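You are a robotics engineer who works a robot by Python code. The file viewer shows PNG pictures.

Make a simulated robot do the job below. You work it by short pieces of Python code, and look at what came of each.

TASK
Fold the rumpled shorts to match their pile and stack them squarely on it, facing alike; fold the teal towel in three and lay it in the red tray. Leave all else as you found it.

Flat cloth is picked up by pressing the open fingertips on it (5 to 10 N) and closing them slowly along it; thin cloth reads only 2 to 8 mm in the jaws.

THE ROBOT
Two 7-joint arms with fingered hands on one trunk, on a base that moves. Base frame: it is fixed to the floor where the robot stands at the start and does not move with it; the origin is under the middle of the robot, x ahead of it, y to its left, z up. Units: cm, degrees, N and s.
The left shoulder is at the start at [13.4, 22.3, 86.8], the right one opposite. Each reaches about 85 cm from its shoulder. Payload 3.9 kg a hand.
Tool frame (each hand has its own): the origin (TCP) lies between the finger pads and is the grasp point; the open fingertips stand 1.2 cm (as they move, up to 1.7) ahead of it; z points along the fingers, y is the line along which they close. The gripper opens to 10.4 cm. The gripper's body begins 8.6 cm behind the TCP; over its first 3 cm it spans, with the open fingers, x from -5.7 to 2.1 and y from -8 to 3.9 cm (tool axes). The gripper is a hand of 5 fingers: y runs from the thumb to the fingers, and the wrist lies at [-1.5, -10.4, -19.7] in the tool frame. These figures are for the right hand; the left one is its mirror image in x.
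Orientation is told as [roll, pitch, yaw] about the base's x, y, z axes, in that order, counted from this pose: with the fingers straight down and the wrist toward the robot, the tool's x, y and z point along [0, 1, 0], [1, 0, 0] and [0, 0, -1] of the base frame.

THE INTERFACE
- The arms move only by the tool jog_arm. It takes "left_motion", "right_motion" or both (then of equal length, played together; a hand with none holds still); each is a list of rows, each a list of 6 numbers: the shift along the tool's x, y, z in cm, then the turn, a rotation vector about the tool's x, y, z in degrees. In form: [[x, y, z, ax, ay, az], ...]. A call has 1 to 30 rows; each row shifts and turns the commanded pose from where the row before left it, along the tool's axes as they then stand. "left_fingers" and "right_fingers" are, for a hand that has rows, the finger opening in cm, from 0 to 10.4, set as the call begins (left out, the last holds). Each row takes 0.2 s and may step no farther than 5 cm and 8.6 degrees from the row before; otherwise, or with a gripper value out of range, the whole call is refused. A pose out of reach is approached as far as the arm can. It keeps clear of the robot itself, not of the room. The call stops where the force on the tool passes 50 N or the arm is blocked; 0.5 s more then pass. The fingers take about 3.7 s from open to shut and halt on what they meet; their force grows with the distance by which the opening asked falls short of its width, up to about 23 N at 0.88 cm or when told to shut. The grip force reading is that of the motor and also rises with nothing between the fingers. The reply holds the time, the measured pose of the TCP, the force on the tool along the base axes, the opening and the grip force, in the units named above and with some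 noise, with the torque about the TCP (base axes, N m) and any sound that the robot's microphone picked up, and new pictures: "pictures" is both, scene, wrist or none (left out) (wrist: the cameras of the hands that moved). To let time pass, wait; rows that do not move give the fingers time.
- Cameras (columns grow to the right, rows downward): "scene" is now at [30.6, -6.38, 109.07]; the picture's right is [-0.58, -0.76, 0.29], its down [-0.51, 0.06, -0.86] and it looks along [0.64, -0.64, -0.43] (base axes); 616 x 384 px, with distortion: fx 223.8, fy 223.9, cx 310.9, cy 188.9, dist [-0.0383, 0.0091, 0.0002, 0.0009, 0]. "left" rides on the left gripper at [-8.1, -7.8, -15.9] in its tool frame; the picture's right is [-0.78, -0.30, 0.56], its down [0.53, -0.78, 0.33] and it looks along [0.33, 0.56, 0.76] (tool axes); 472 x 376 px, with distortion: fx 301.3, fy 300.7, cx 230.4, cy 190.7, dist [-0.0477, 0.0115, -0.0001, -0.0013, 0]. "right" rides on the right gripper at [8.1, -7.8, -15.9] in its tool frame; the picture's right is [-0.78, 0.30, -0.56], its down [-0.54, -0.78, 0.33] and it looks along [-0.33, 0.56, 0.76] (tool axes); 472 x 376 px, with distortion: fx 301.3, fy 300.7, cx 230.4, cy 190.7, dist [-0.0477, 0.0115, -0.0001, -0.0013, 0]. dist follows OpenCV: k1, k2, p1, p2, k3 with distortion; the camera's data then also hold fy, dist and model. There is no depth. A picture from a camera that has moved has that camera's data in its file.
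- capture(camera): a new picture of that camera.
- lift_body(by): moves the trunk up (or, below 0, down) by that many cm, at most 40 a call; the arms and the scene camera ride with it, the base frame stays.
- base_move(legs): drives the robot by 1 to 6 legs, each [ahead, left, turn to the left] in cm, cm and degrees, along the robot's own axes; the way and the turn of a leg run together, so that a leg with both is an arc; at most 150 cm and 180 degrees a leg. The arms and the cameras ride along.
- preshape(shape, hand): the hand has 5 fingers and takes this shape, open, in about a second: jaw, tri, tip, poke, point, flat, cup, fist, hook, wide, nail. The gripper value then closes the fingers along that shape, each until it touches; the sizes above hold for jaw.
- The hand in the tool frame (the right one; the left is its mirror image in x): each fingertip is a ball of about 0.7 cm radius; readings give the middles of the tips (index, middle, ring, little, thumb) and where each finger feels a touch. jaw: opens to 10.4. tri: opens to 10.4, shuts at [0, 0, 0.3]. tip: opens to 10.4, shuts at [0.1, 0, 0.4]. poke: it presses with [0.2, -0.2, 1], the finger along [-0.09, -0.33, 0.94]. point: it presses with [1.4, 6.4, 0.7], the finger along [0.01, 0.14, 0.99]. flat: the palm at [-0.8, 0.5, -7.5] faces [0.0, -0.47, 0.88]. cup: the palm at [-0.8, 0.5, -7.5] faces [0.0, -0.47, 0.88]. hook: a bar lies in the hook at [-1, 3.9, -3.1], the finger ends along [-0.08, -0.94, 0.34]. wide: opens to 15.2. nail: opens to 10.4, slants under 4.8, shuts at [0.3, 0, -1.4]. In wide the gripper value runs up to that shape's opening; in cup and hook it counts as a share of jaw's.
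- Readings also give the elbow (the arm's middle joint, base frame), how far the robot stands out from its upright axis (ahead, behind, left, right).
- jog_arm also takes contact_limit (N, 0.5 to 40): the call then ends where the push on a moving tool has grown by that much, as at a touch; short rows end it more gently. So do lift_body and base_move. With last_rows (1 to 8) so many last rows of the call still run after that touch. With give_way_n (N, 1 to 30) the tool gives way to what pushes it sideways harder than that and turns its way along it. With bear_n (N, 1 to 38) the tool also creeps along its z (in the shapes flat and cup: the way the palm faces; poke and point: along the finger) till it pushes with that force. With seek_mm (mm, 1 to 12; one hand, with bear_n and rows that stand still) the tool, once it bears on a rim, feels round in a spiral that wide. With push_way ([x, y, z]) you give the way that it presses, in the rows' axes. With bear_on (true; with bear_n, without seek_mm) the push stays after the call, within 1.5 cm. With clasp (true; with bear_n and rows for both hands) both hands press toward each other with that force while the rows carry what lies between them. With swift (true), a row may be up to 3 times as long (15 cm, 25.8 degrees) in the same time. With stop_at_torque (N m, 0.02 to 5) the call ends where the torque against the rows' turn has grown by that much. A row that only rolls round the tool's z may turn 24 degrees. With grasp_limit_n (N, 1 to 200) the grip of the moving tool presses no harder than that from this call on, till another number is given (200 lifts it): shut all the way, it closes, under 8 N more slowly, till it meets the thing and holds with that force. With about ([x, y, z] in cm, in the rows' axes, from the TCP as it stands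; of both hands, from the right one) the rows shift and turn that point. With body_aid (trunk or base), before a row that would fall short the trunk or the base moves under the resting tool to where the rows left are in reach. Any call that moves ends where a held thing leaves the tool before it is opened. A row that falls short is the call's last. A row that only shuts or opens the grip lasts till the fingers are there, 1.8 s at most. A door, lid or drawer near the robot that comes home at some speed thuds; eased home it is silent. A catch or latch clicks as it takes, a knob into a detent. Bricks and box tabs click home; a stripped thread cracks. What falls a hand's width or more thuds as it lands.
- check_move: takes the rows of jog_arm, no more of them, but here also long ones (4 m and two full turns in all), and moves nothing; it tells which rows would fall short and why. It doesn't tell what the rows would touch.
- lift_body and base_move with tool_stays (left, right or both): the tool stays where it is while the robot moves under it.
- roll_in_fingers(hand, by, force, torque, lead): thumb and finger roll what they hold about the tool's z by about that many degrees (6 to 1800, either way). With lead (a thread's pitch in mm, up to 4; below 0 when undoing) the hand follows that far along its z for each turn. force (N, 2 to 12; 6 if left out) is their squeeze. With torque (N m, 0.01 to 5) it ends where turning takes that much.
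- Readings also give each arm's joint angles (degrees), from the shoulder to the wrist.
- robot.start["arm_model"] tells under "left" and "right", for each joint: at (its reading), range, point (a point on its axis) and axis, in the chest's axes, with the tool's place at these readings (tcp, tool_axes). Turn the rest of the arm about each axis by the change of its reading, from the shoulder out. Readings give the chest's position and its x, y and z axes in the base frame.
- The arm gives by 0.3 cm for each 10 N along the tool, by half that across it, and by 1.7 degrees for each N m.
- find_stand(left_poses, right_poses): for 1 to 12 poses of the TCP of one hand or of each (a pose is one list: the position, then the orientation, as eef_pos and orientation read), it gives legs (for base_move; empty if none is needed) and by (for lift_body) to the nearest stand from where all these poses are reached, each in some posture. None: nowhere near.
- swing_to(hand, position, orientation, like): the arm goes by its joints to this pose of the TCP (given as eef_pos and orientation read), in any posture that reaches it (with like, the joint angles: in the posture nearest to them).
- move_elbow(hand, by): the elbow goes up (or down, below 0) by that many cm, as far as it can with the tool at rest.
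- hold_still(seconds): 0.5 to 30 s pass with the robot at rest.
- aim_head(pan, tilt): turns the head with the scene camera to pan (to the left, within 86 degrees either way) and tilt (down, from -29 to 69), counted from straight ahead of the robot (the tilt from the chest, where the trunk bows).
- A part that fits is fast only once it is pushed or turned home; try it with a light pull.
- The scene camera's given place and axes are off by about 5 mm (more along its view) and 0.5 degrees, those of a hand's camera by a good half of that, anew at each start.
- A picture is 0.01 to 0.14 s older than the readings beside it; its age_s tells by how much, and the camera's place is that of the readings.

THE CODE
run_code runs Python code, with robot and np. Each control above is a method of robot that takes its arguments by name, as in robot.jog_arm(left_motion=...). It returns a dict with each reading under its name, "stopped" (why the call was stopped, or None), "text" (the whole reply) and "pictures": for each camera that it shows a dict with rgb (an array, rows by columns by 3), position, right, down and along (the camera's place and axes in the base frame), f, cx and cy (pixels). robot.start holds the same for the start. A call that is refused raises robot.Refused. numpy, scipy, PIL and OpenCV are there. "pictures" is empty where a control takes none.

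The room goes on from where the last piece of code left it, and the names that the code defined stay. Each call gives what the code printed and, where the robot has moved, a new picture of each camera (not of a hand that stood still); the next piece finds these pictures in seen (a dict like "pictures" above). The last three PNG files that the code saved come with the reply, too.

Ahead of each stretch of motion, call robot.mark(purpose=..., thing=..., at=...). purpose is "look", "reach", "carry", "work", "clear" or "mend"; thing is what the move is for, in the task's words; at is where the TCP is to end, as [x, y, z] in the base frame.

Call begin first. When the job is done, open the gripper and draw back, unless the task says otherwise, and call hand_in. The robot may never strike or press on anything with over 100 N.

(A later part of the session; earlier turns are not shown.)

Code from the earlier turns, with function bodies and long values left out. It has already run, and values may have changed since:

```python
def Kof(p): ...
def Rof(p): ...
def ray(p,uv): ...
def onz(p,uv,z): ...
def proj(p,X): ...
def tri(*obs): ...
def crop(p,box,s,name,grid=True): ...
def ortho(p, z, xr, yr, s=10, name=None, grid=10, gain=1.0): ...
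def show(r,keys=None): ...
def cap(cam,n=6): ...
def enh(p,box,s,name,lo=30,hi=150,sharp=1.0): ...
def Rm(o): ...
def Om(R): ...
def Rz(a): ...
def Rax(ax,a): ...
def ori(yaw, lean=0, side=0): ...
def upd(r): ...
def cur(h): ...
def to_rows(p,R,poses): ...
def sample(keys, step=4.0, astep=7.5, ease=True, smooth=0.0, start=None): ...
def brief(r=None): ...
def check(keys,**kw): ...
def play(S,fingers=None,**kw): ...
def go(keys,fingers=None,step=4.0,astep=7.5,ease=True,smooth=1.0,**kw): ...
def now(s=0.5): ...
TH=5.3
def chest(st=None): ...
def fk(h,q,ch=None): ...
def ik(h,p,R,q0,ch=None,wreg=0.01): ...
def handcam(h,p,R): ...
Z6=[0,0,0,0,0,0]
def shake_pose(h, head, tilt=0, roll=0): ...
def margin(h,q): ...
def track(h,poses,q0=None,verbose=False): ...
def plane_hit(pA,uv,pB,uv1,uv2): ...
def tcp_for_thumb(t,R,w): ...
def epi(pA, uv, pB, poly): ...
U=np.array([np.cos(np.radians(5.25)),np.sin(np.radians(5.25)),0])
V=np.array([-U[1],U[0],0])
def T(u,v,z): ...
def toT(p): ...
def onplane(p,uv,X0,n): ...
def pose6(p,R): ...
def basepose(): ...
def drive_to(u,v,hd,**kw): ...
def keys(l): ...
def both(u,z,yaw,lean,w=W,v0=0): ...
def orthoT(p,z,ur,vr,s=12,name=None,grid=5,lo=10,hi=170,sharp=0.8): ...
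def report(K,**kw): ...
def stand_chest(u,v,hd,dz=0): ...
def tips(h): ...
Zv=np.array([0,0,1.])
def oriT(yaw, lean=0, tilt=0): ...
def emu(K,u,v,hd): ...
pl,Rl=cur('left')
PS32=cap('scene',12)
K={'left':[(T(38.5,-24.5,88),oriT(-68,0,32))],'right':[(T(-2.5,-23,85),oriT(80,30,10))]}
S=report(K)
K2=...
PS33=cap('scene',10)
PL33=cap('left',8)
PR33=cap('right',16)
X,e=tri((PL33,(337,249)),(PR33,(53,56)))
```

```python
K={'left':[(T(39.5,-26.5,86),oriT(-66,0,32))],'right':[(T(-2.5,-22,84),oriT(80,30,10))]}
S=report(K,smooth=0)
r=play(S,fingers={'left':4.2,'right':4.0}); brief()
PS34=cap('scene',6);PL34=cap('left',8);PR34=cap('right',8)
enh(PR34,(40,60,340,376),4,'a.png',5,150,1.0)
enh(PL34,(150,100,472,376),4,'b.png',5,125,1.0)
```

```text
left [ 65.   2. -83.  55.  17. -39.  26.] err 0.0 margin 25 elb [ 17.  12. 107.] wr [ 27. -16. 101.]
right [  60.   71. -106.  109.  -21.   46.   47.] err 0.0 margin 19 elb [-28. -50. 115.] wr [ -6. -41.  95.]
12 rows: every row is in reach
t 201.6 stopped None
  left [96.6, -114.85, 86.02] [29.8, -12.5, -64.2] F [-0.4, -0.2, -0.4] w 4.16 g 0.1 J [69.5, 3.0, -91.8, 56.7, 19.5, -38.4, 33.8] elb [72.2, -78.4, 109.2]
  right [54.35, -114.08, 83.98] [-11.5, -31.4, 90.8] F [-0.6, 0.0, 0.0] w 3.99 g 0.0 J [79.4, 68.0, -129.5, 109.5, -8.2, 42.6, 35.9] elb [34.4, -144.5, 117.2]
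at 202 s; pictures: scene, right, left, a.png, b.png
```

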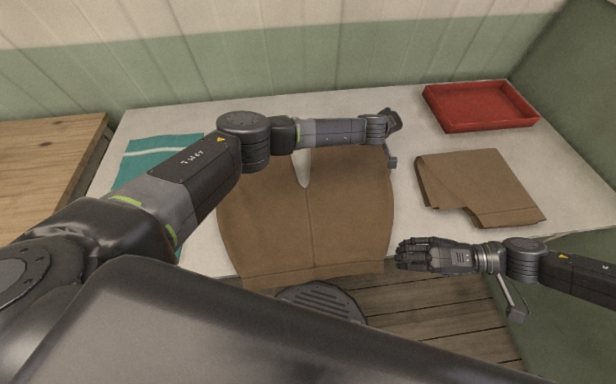

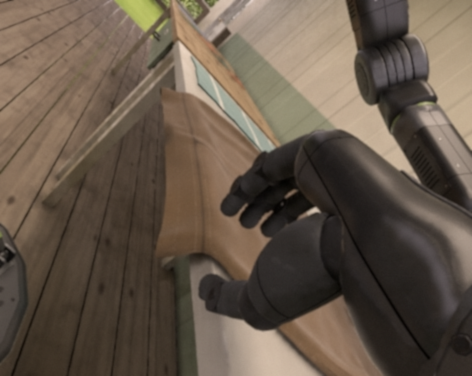

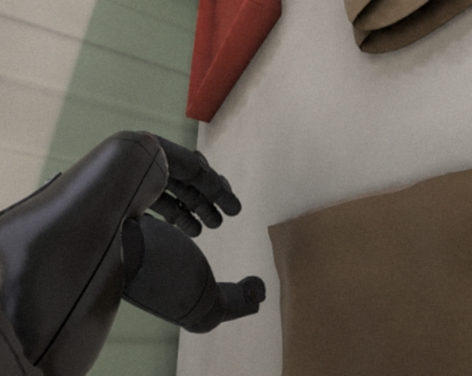

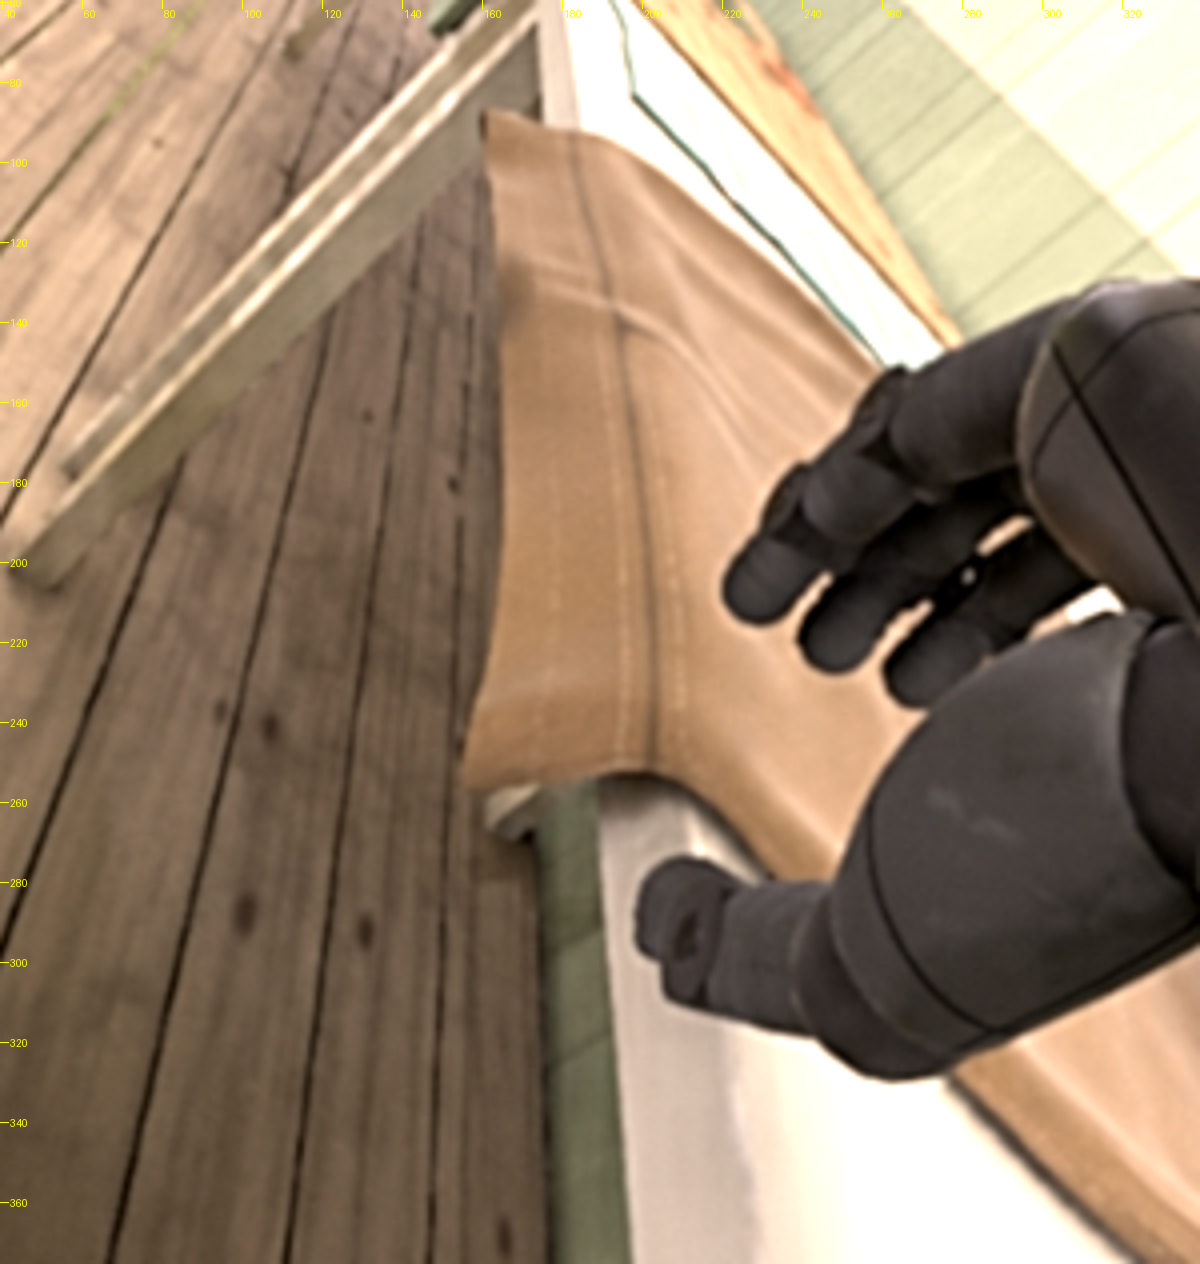

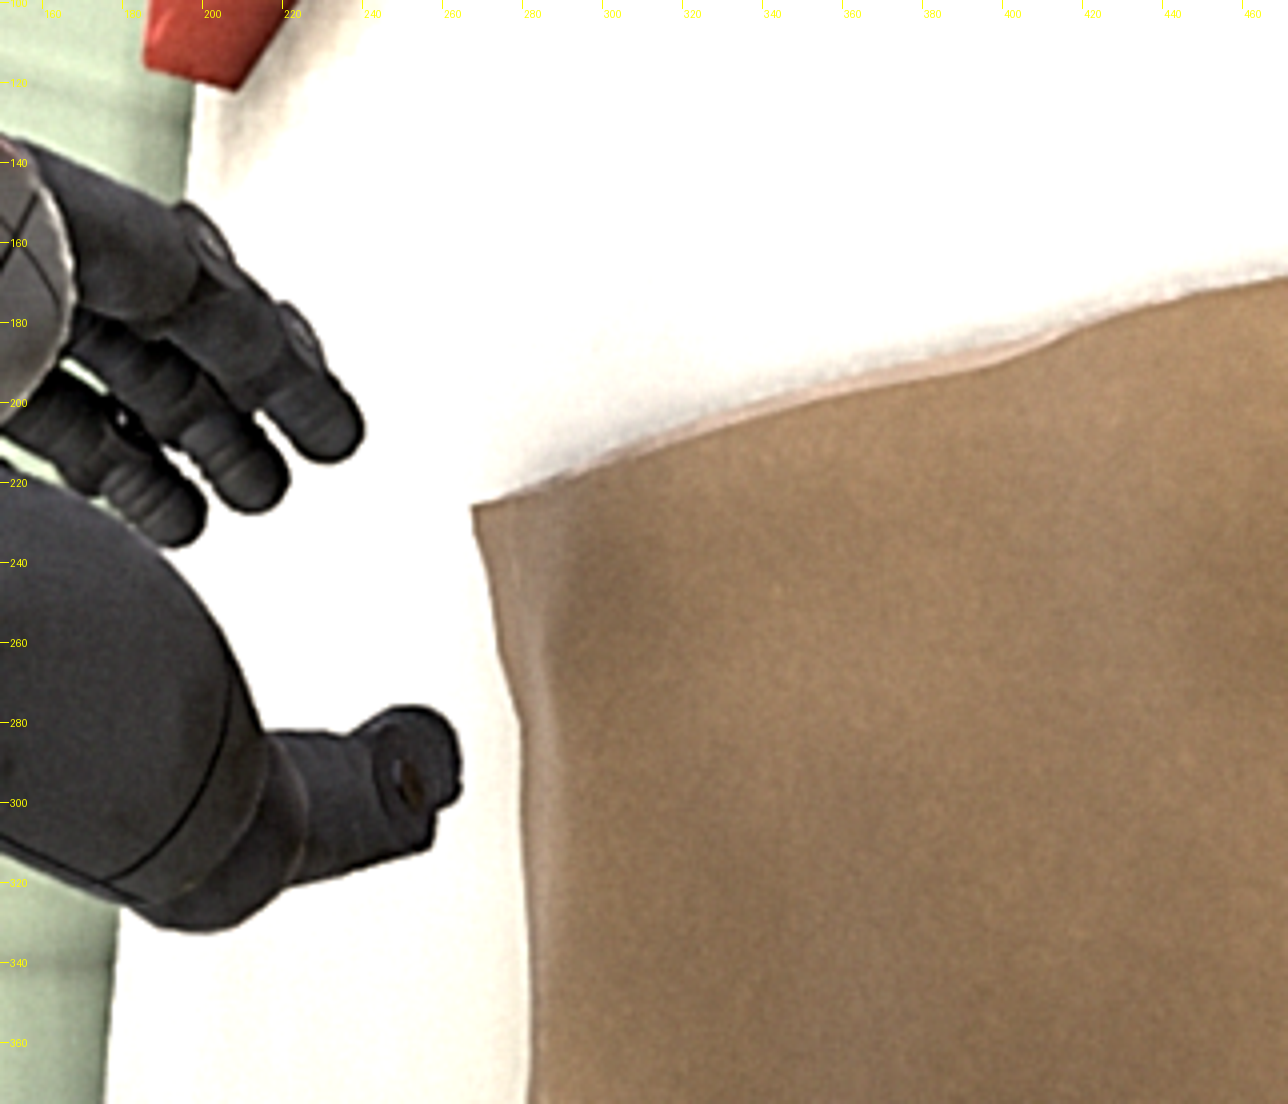

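```python
enh(PS34,(360,240,420,290),18,'c.png',10,140,1.5)
for a,b in(((155,256),(383.5,272.5)),((203,252),(384,260))):
    X,e=tri((PR34,a),(PS34,b));print(toT(X),e)
X,e=tri((PL34,(267.5,226)),(PR33,(186.5,163)),(PL33,(315.5,79.5)));print(toT(X),e)
print(toT(onz(PL34,[(295,216),(330,203),(278,275)],80.8)))
print('edge',toT(onz(PR34,[(213,268),(226,360)],79.9)))
print(toT(onplane(PR34,[(189,260),(196,360),(213,268),(226,360)],T(0,0,0),U)))
```

```text
[ -3.02 -18.21  77.39] [4.2, 1.3]
[ -0.42 -18.31  80.21] [3.4, 1.1]
[ 42.67 -29.05  81.78] [3.3, 1.4, 0.6]
[[ 40.03 -29.6   80.8 ]
 [ 36.21 -29.47  80.8 ]
 [ 42.48 -25.48  80.8 ]]
edge [[  1.35 -19.01  79.9 ]
 [  1.29 -26.44  79.9 ]]
[[  0.   -17.99  78.56]
 [  0.   -26.19  78.54]
 [  0.   -20.36  80.92]
 [  0.   -27.14  80.88]]
at 202 s; pictures: c.png
```

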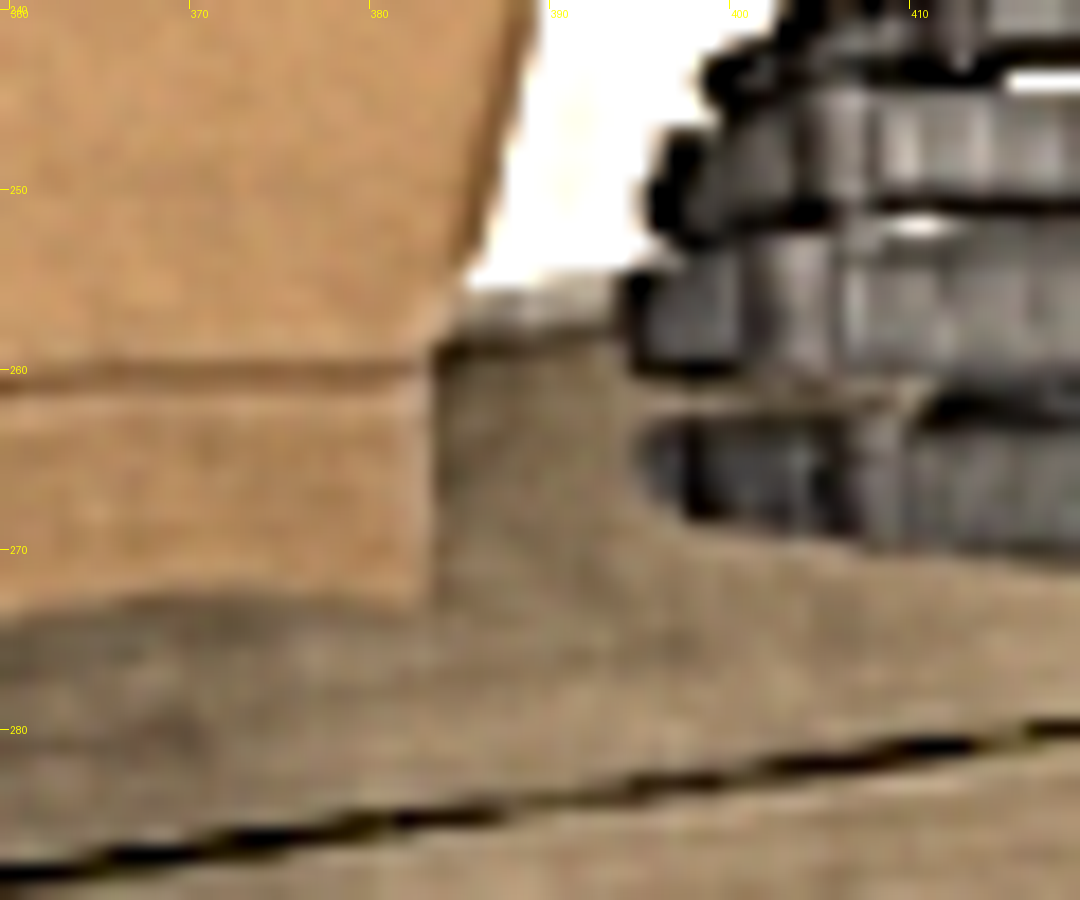

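```python
def oT(yaw,lean=0,side=0): return ori(TH+yaw,lean,side)
Rr=Rax(V,-20)@oT(90,40); Rl=oT(-75,0,30)
print(Rr.T@U,Rl[:,2]@U)
K={'left':[(T(40,-28.3,84),Rl),(T(40.2,-28.9,82.3),Rl)],'right':[(T(-2.0,-20.3,79.6),Rr),(T(-2.0,-15.9,79.4),Rr)]}
S=report(K,step=[2,1.2],smooth=0)
r=play(S,fingers={'left':3.4,'right':4.5},contact_limit=8); brief(); print(toT(tips('right')));print(toT(tips('left')))
PL35=cap('left',4);PR35=cap('right',4)
enh(PR35,(100,120,340,376),4,'a.png',5,150,1.0)
enh(PL35,(150,130,400,376),4,'b.png',5,125,1.0)
```

```text
[-0.94 -0.22  0.26] 0.4828497981476362
left [ 68. -16. -83.  19.  45. -31. -10.] err 0.0 margin 7 elb [ 13.   3. 109.] wr [ 29. -21. 100.]
right [  49.   57. -101.   98.  -19.   53.   29.] err 0.0 margin 24 elb [-23. -48. 108.] wr [ -3. -37.  88.]
8 rows: every row is in reach
t 205.7 stopped None
  left [97.53, -117.18, 82.21] [30.0, -0.3, -69.4] F [-0.1, 0.0, -0.2] w 3.57 g 0.0 J [69.6, -15.2, -92.7, 21.1, 51.2, -30.1, -5.3] elb [67.7, -87.8, 109.9]
  right [54.31, -108.02, 79.42] [-25.3, -37.0, 111.5] F [-0.2, 0.3, -0.4] w 4.42 g 0.0 J [62.5, 54.6, -119.5, 98.0, -6.4, 50.6, 18.4] elb [39.7, -141.8, 110.7]
[[ -3.06 -13.46  80.65]
 [ -1.51 -13.42  81.16]
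 [ -0.07 -13.64  82.18]
 [  1.05 -14.2   83.7 ]
 [ -1.24 -17.99  77.41]]
[[ 40.48 -31.25  81.59]
 [ 41.95 -30.98  82.45]
 [ 43.11 -30.71  83.61]
 [ 43.95 -30.77  85.38]
 [ 39.73 -26.59  81.9 ]]
at 206 s; pictures: scene, right, left, a.png, b.png
```

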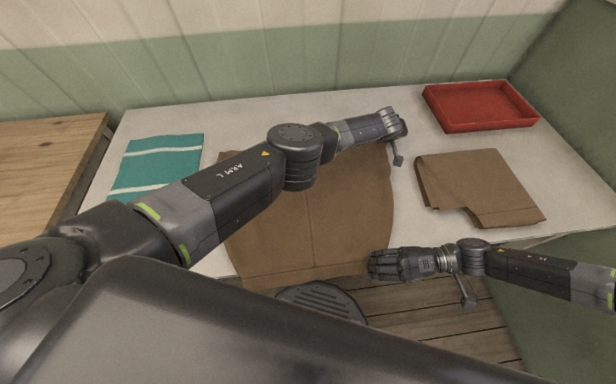

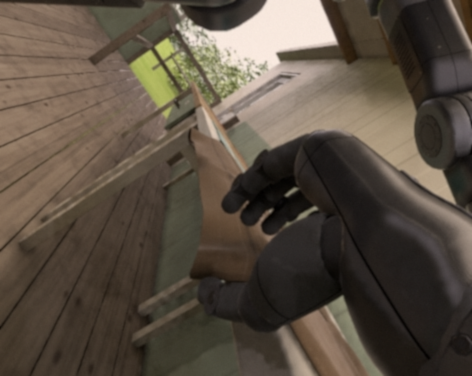

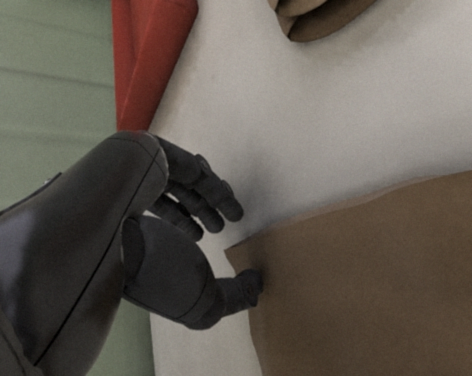

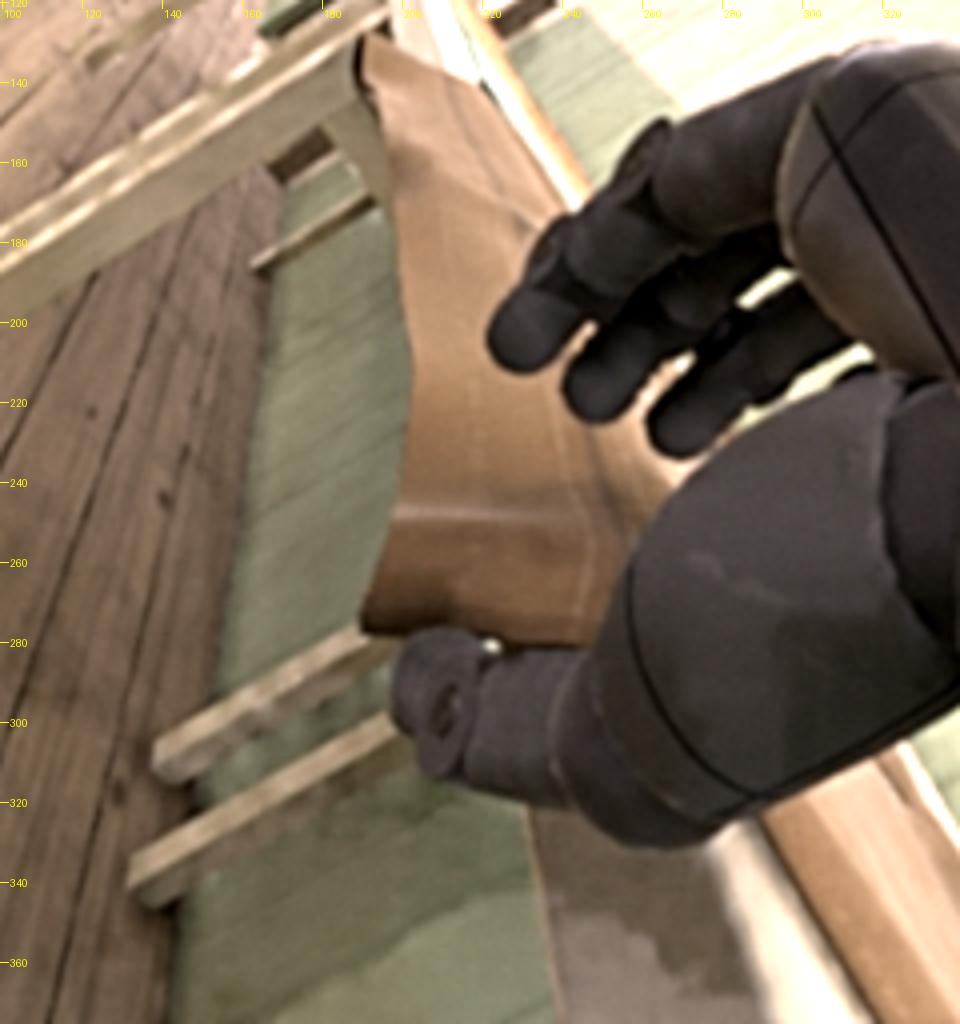

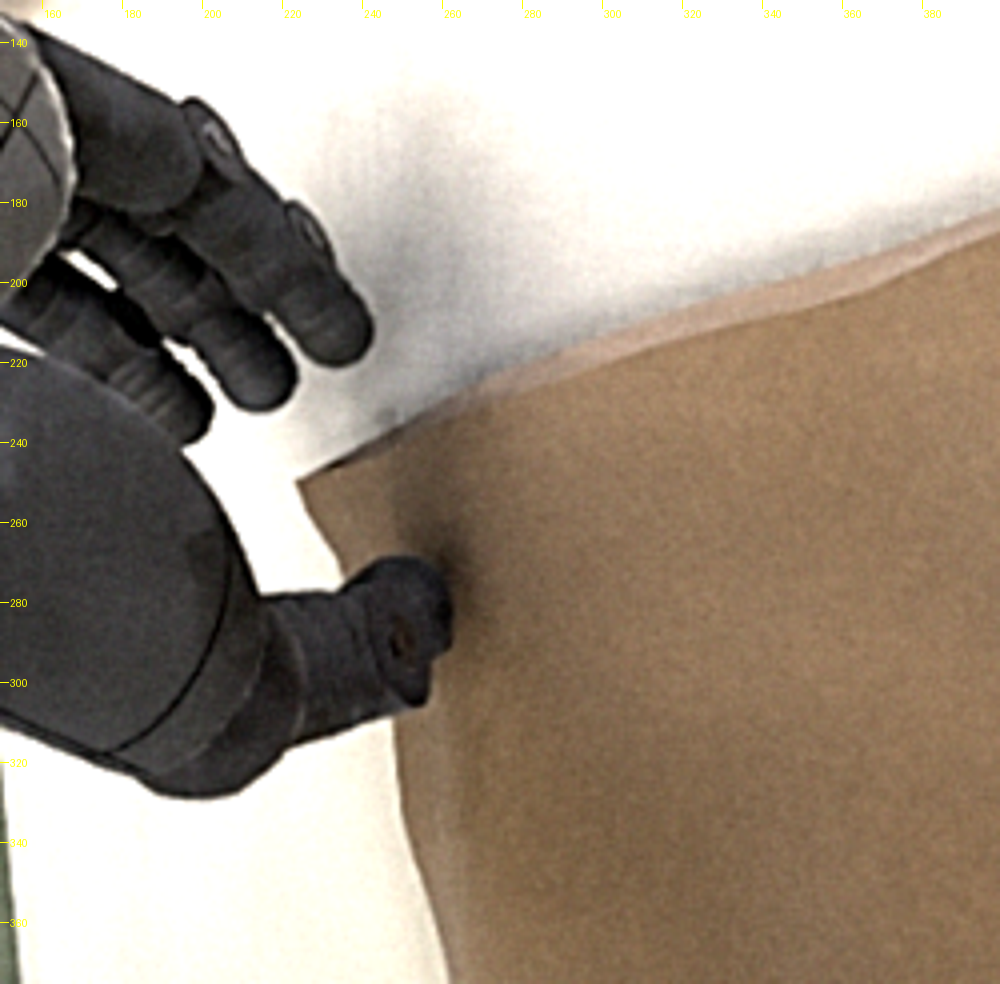

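```python
print(proj(PR35,[T(-3.02,-18.2,77.4),T(-1.7,-18.25,78.8),T(-0.42,-18.3,80.2),tips('right')[4]]))
for v in(-18.2,-17,-16): print(v,toT(onplane(PR35,[(190,276),(218,278),(245,280)],T(0,v,0),V)))
print(toT(PR35['position']))
X,e=tri((PL35,(224,250)),(PL34,(267.5,226)),(PR33,(186.5,163)));print(toT(X),e)
```

```text
[[189.34 274.55]
 [222.97 278.08]
 [254.99 280.95]
 [206.78 291.82]]
-18.2 [[ -2.91 -18.2   77.37]
 [ -1.84 -18.2   78.56]
 [ -0.76 -18.2   79.74]]
-17 [[ -2.14 -17.    76.85]
 [ -0.97 -17.    78.13]
 [  0.2  -17.    79.41]]
-16 [[ -1.49 -16.    76.41]
 [ -0.25 -16.    77.78]
 [  1.   -16.    79.14]]
[-11.9  -32.12  83.5 ]
[ 41.   -28.86  82.66] [2.9, 1.2, 1.2]
at 206 s; pictures: none, as the robot has not moved
```

```python
pr,Rr=cur('right')
ps=[(pr+V*min(k,3)*0.2+Zv*max(0,min(k-2,6))*0.16,Rr) for k in range(1,11)]
r=upd(robot.jog_arm(right_motion=to_rows(pr,Rr,ps),right_fingers=0)); brief()
pl,Rl=cur('left')
r=go({'left':[(T(40.0,-29.0,80.3),Rl)]},step=0.4,ease=False,contact_limit=3); print(toT(tips('left')))
r=upd(robot.jog_arm(left_motion=[[0,-0.2,0,0,0,0]]*6+[Z6]*2,left_fingers=0,bear_n=4)); brief();print(toT(tips('left')))
PL36=cap('left',4);PR36=cap('right',4)
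enh(PR36,(100,120,340,376),4,'a.png',5,150,1.0)
enh(PL36,(150,130,400,376),4,'b.png',5,125,1.0)
```

```text
t 208.1 stopped None
  left [97.58, -117.13, 82.22] [30.0, -0.2, -69.3] F [-0.2, -0.2, -0.3] w 3.57 g 0.0 J [69.6, -15.2, -92.7, 21.1, 51.2, -30.1, -5.3] elb [67.7, -87.8, 109.9]
  right [54.25, -107.45, 80.37] [-25.4, -37.0, 111.6] F [0.0, 0.7, -0.1] w 0.0 g 22.7 J [63.5, 55.3, -119.5, 100.4, -6.8, 49.2, 19.6] elb [39.6, -142.0, 111.2]
STOP stopped in row 4 (left hand): the force on the tool changed by as much as was asked; the commanded pose now lies on the row's line, as far along as the tool got
[[ 40.49 -31.39  80.81]
 [ 41.89 -30.98  81.73]
 [ 43.06 -30.71  82.89]
 [ 43.89 -30.77  84.66]
 [ 39.67 -26.59  81.18]]
t 212.6 stopped None
  left [97.12, -116.16, 81.61] [30.1, -0.5, -69.4] F [-2.8, -0.4, 5.9] w 0.0 g 23.2 J [63.0, -11.6, -70.8, 29.1, 29.6, -35.4, -7.7] elb [67.8, -85.6, 107.1]
  right [54.23, -107.45, 80.37] [-25.4, -37.0, 111.5] F [-0.2, 0.7, 0.0] w 0.0 g 22.8 J [63.4, 55.2, -119.5, 100.2, -6.8, 49.3, 19.5] elb [39.6, -142.0, 111.2]
[[ 39.57 -28.42  80.81]
 [ 40.92 -27.54  81.9 ]
 [ 42.15 -27.31  82.92]
 [ 42.89 -27.2   84.79]
 [ 40.08 -27.38  81.51]]
at 213 s; pictures: scene, right, left, a.png, b.png
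```

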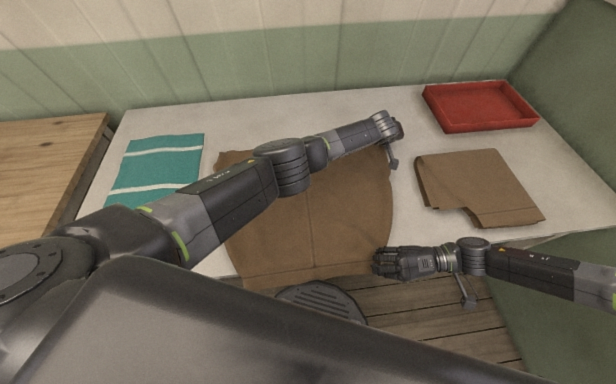

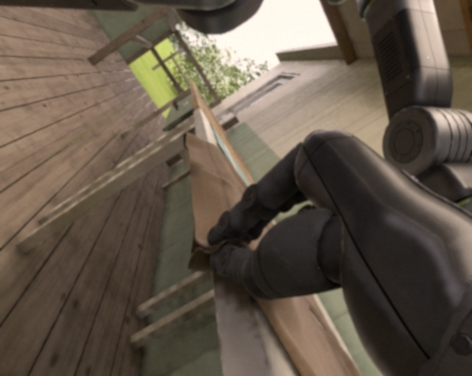

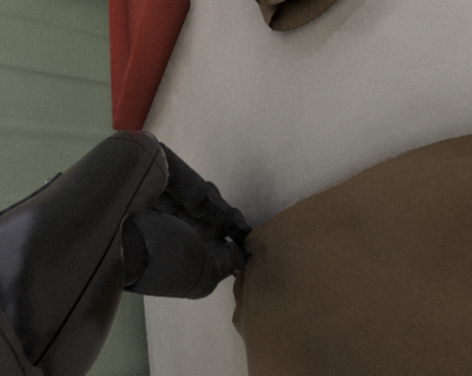

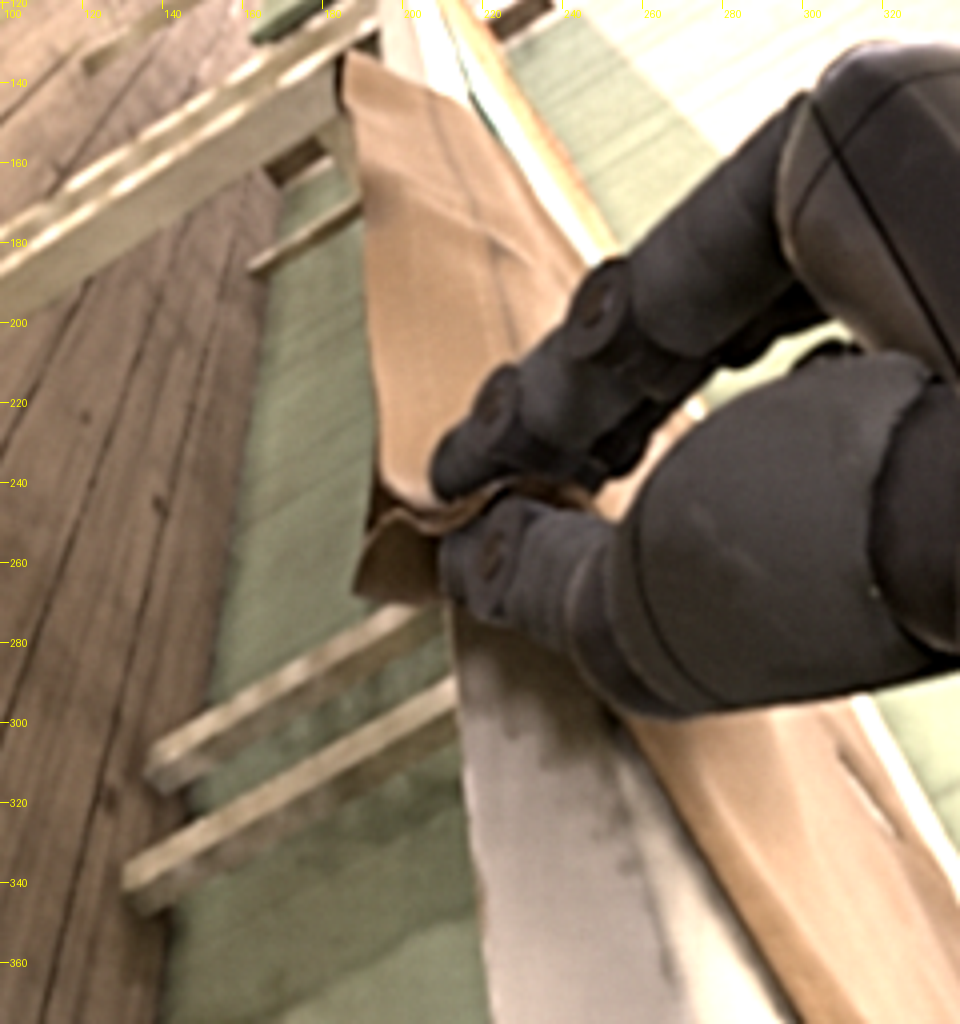

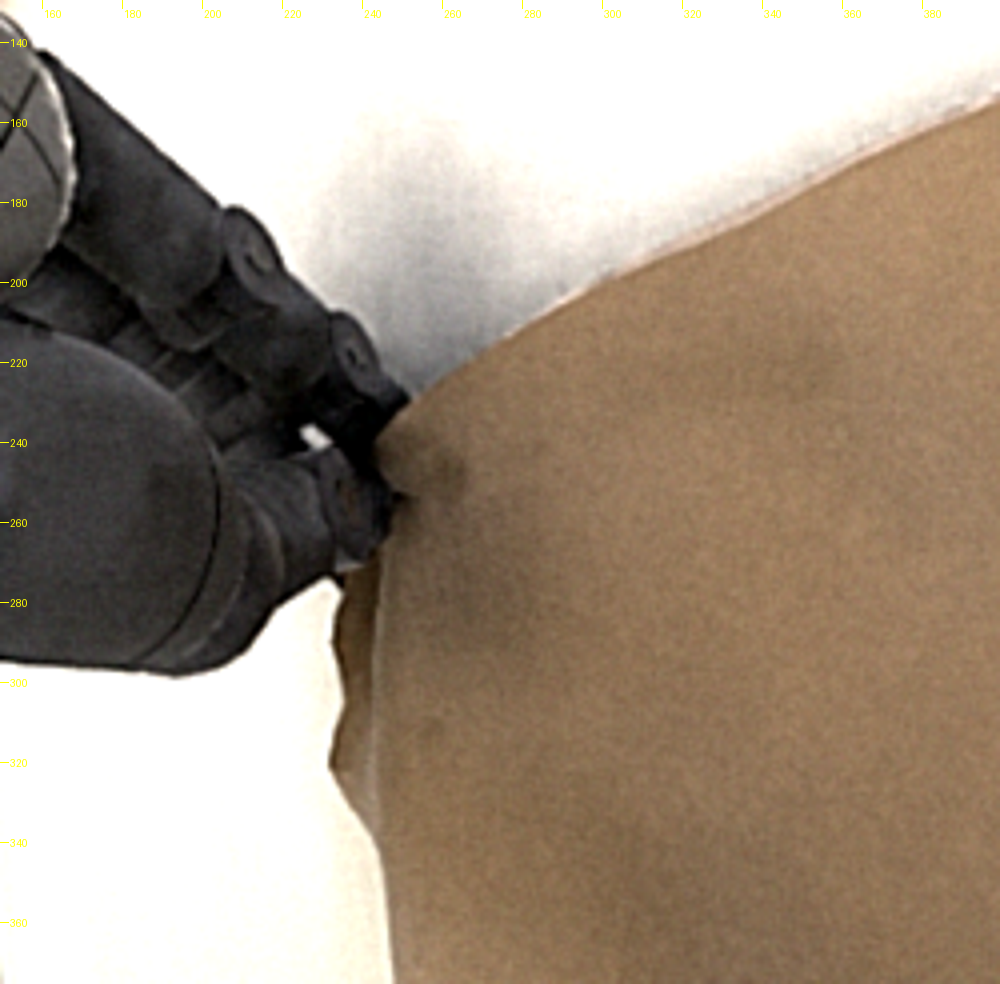

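```python
robot.mark(purpose="work",thing="shorts (fold leg on leg)",at=T(39.8,28,83).round(1).tolist())
pl,Rl=cur('left');pr,Rr=cur('right')
K={'left':[(T(39.9,-25.5,86.5),Rl)],'right':[(T(-2,-14.5,83),Rax(V,-15)@oT(88,35))]}
r=go(K,step=1.5); brief()
PL37=cap('left',4);PR37=cap('right',4)
enh(PR37,(100,120,340,376),4,'a.png',5,150,1.0)
enh(PL37,(150,130,400,376),4,'b.png',5,125,1.0)
```

```text
t 214.5 stopped None
  left [96.92, -113.61, 86.25] [30.0, -0.2, -69.4] F [-0.4, -0.1, -0.3] w 0.0 g 10.6 J [67.2, -0.1, -78.7, 50.3, 33.8, -45.2, 1.1] elb [71.3, -80.0, 108.6]
  right [54.26, -106.59, 82.98] [-18.3, -34.3, 103.7] F [0.1, 0.2, -0.3] w 0.0 g 23.0 J [70.2, 57.9, -122.9, 109.6, -8.6, 39.6, 29.6] elb [39.2, -142.8, 113.7]
at 214 s; pictures: scene, right, left, a.png, b.png
```

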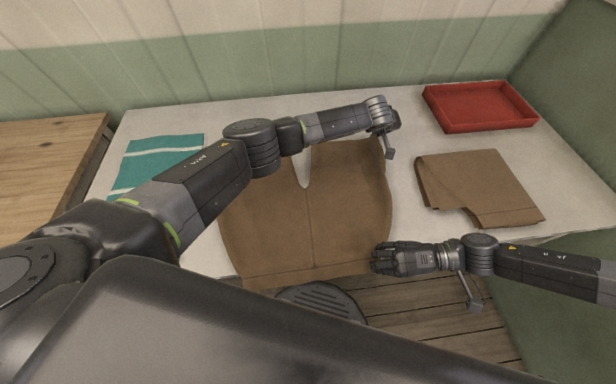

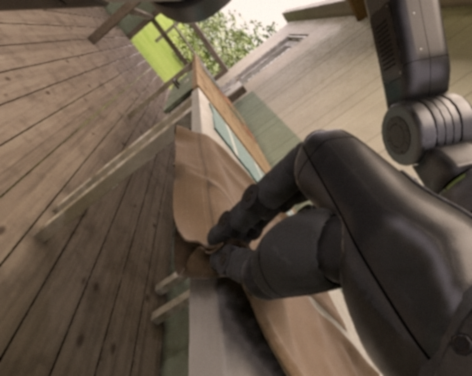

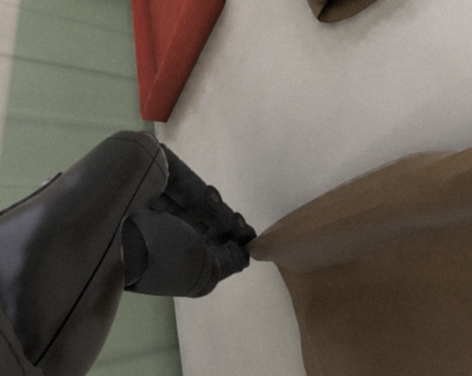

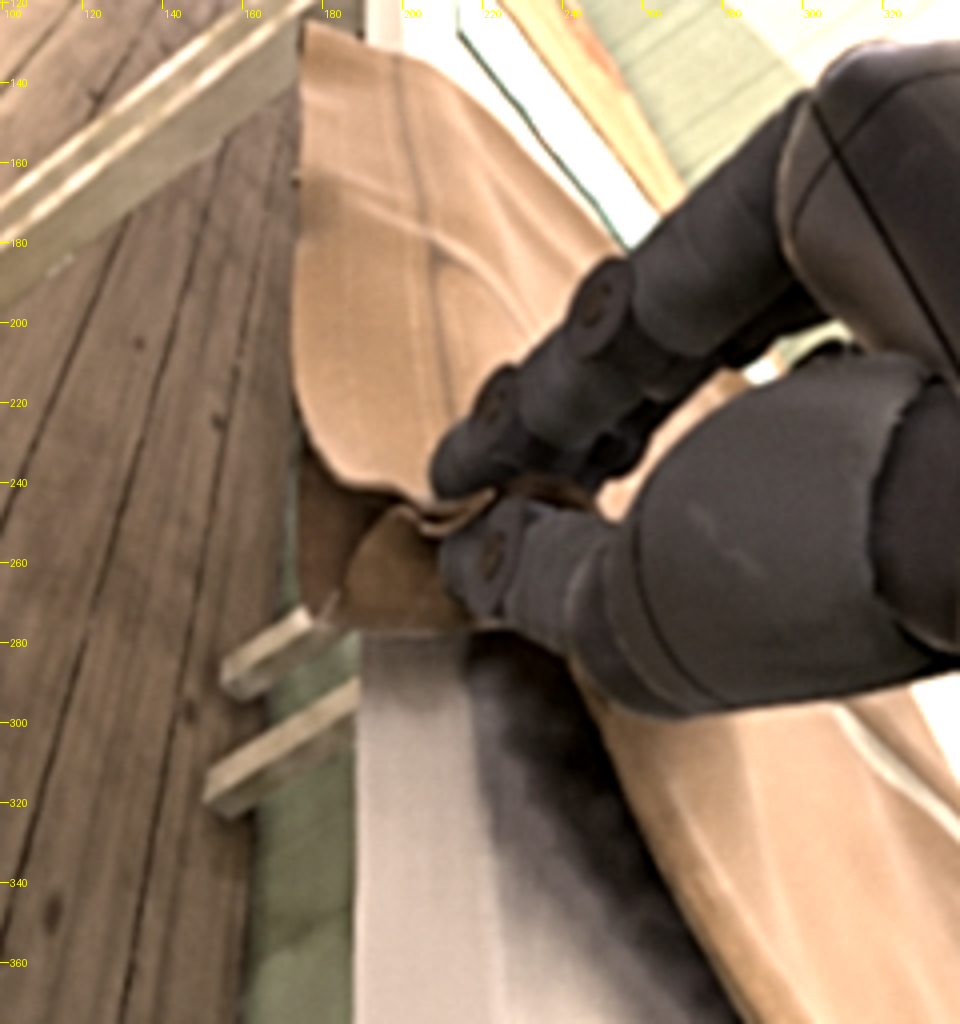

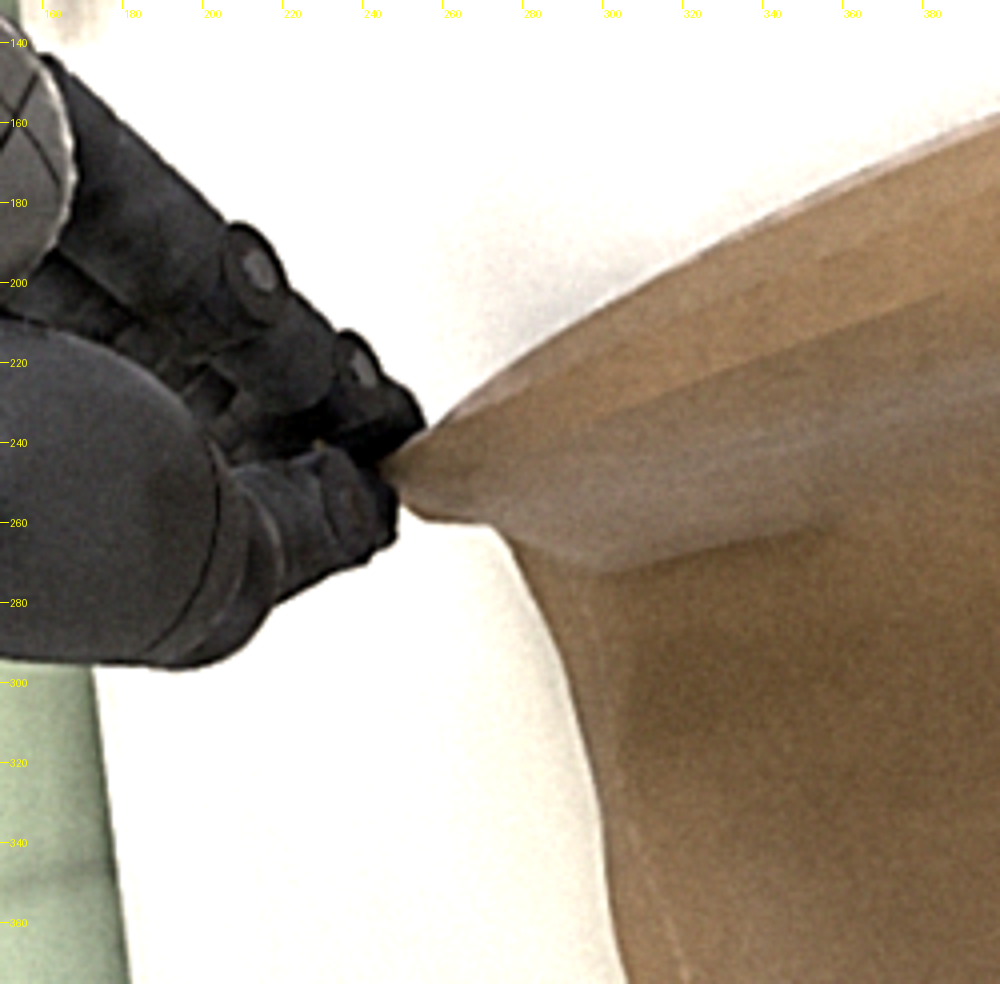

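```python
L=[];Rr_=[]
for th in(35,60,85,110,135,155,170):
    c,s=np.cos(np.radians(th)),np.sin(np.radians(th)); f=th/170
    L.append((T(40.3+0.7*f,0.4-27.6*c,81.3+26*s*(1 if th<=90 else 0.9)),oT(-75,35*f,30-8*f)))
    Rr_.append((T(-2,0.4-15.7*c,80.8+13.5*s*(1 if th<=90 else 0.9)),Rax(V,-12*(1-f))@oT(85,32-45*f)))
K={'left':L,'right':Rr_}
S=report(K,step=3.5,smooth=0.8)
print([round(float(np.linalg.norm(a[0]-b[0])),1) for a,b in zip(S['left'],S['right'])])
```

```text
left [  -2.   50.    6.   75.  127.  -50. -106.] err 0.0 margin 24 elb [  0.  47. 100.] wr [30. 45. 95.]
right [  75.  -17. -114.  106.   60.  -54.   25.] err 0.0 margin 3 elb [  5. -19. 112.] wr [ -1.  10. 104.]
23 rows: every row is in reach
[43.5, 43.7, 44.0, 44.2, 44.2, 44.3, 44.4, 44.4, 44.4, 44.5, 44.5, 44.4, 44.4, 44.3, 44.3, 44.3, 44.4, 44.5, 44.5, 44.5, 44.6, 44.6, 44.6]
at 214 s; pictures: scene
```

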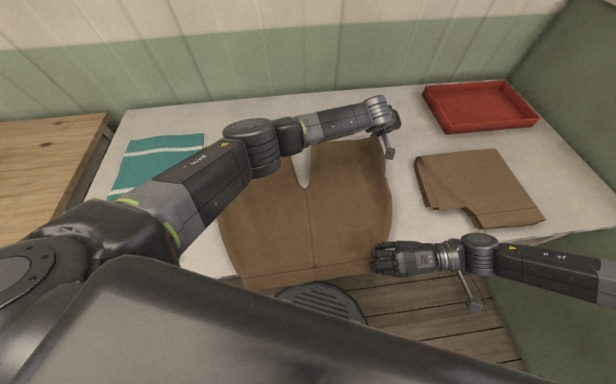

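```python
K['left']=[(p-0.5*U,R) for p,R in K['left']]
S=sample(K,step=3.3,smooth=0.8)
r=play(S); brief()
PS38=cap('scene',10);PL38=cap('left',5);PR38=cap('right',5)
orthoT(PS38,81,(-10,55),(-30,45),s=15,name='a.png')
enh(PL38,(150,0,472,376),3,'b.png',5,125,1.0)
```

```text
t 222.8 stopped None
  left [92.76, -60.81, 85.48] [21.9, -35.0, -69.7] F [-0.7, -0.9, 0.0] w 0.0 g 10.5 J [-3.1, 61.6, -9.0, 77.2, 151.0, -40.8, -118.3] elb [52.0, -42.2, 105.3]
  right [51.28, -76.36, 82.82] [-0.1, 13.1, 90.4] F [0.8, 0.0, -0.2] w 0.0 g 22.9 J [30.9, -8.7, -84.7, 106.6, -144.5, 90.6, 172.2] elb [47.8, -110.2, 93.5]
at 223 s; pictures: scene, right, left, a.png, b.png
```

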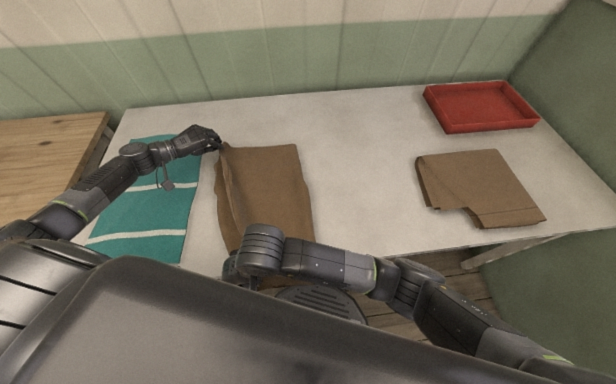

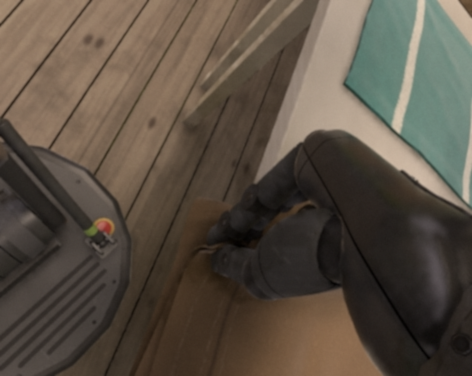

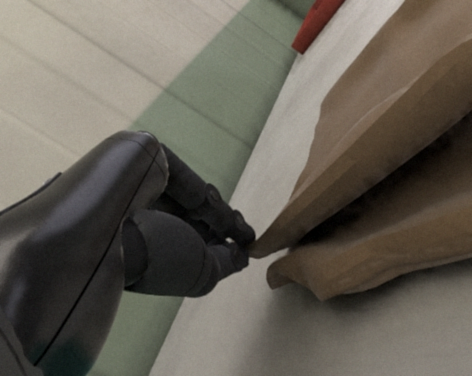

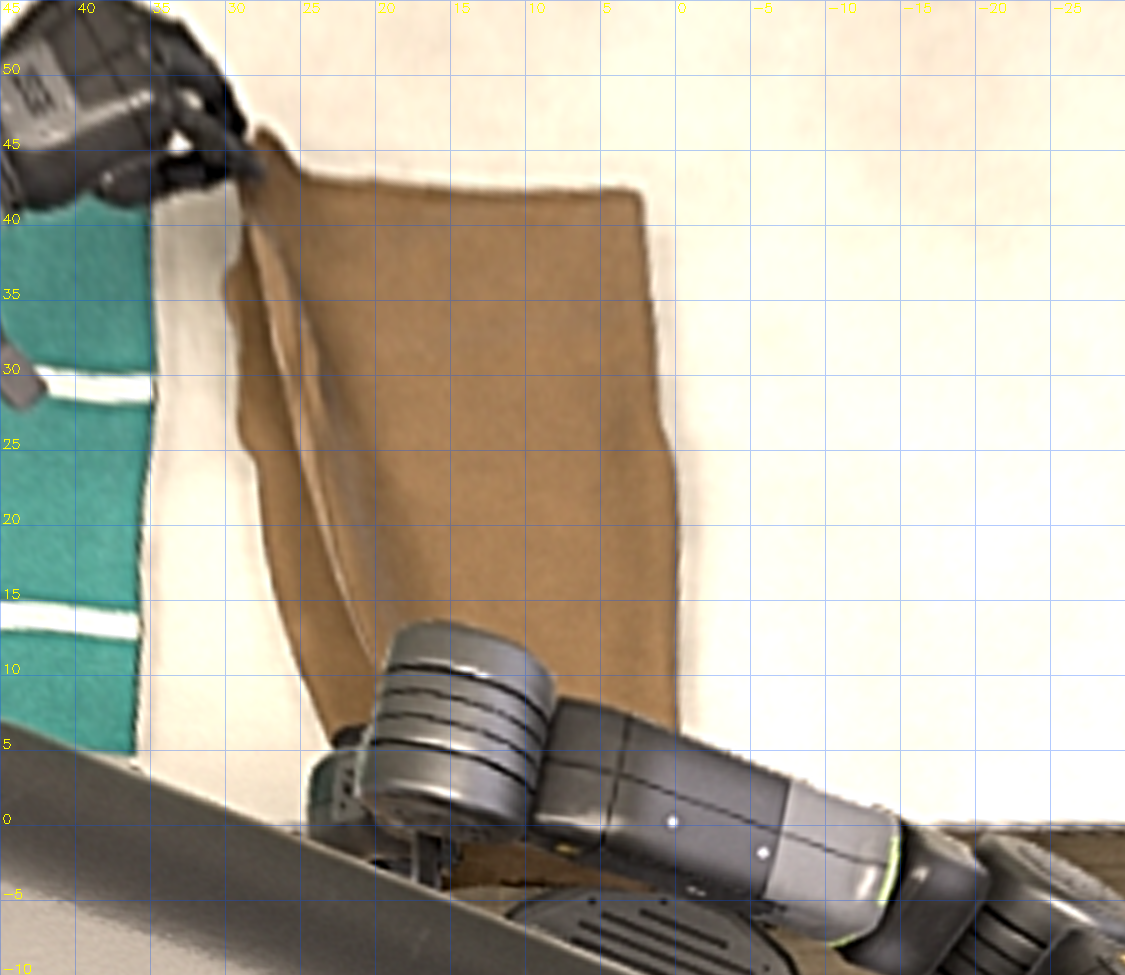

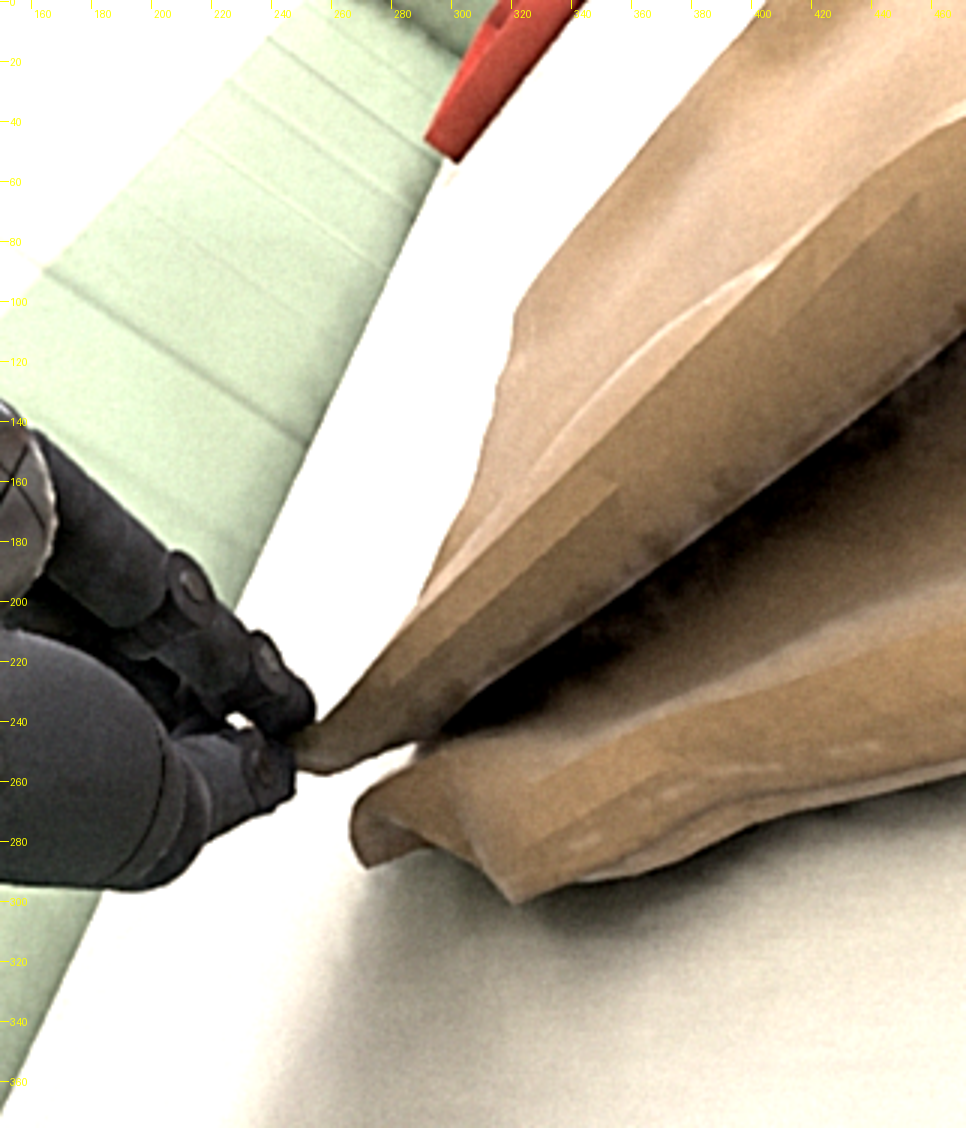

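```python
import inspect
p=cap('scene',6)
enh(p,(0,0,616,384),2,'a.png')
orthoT(p,80.5,(-10,60),(-15,45),12,'b.png')
brief()
```

```text
t 222.8 stopped None
  left [92.76, -60.81, 85.48] [21.9, -35.0, -69.7] F [-0.7, -0.9, 0.0] w 0.0 g 10.5 J [-3.1, 61.6, -9.0, 77.2, 151.0, -40.8, -118.3] elb [52.0, -42.2, 105.3]
  right [51.28, -76.36, 82.82] [-0.1, 13.1, 90.4] F [0.8, 0.0, -0.2] w 0.0 g 22.9 J [30.9, -8.7, -84.7, 106.6, -144.5, 90.6, 172.2] elb [47.8, -110.2, 93.5]
at 223 s; pictures: a.png, b.png
```

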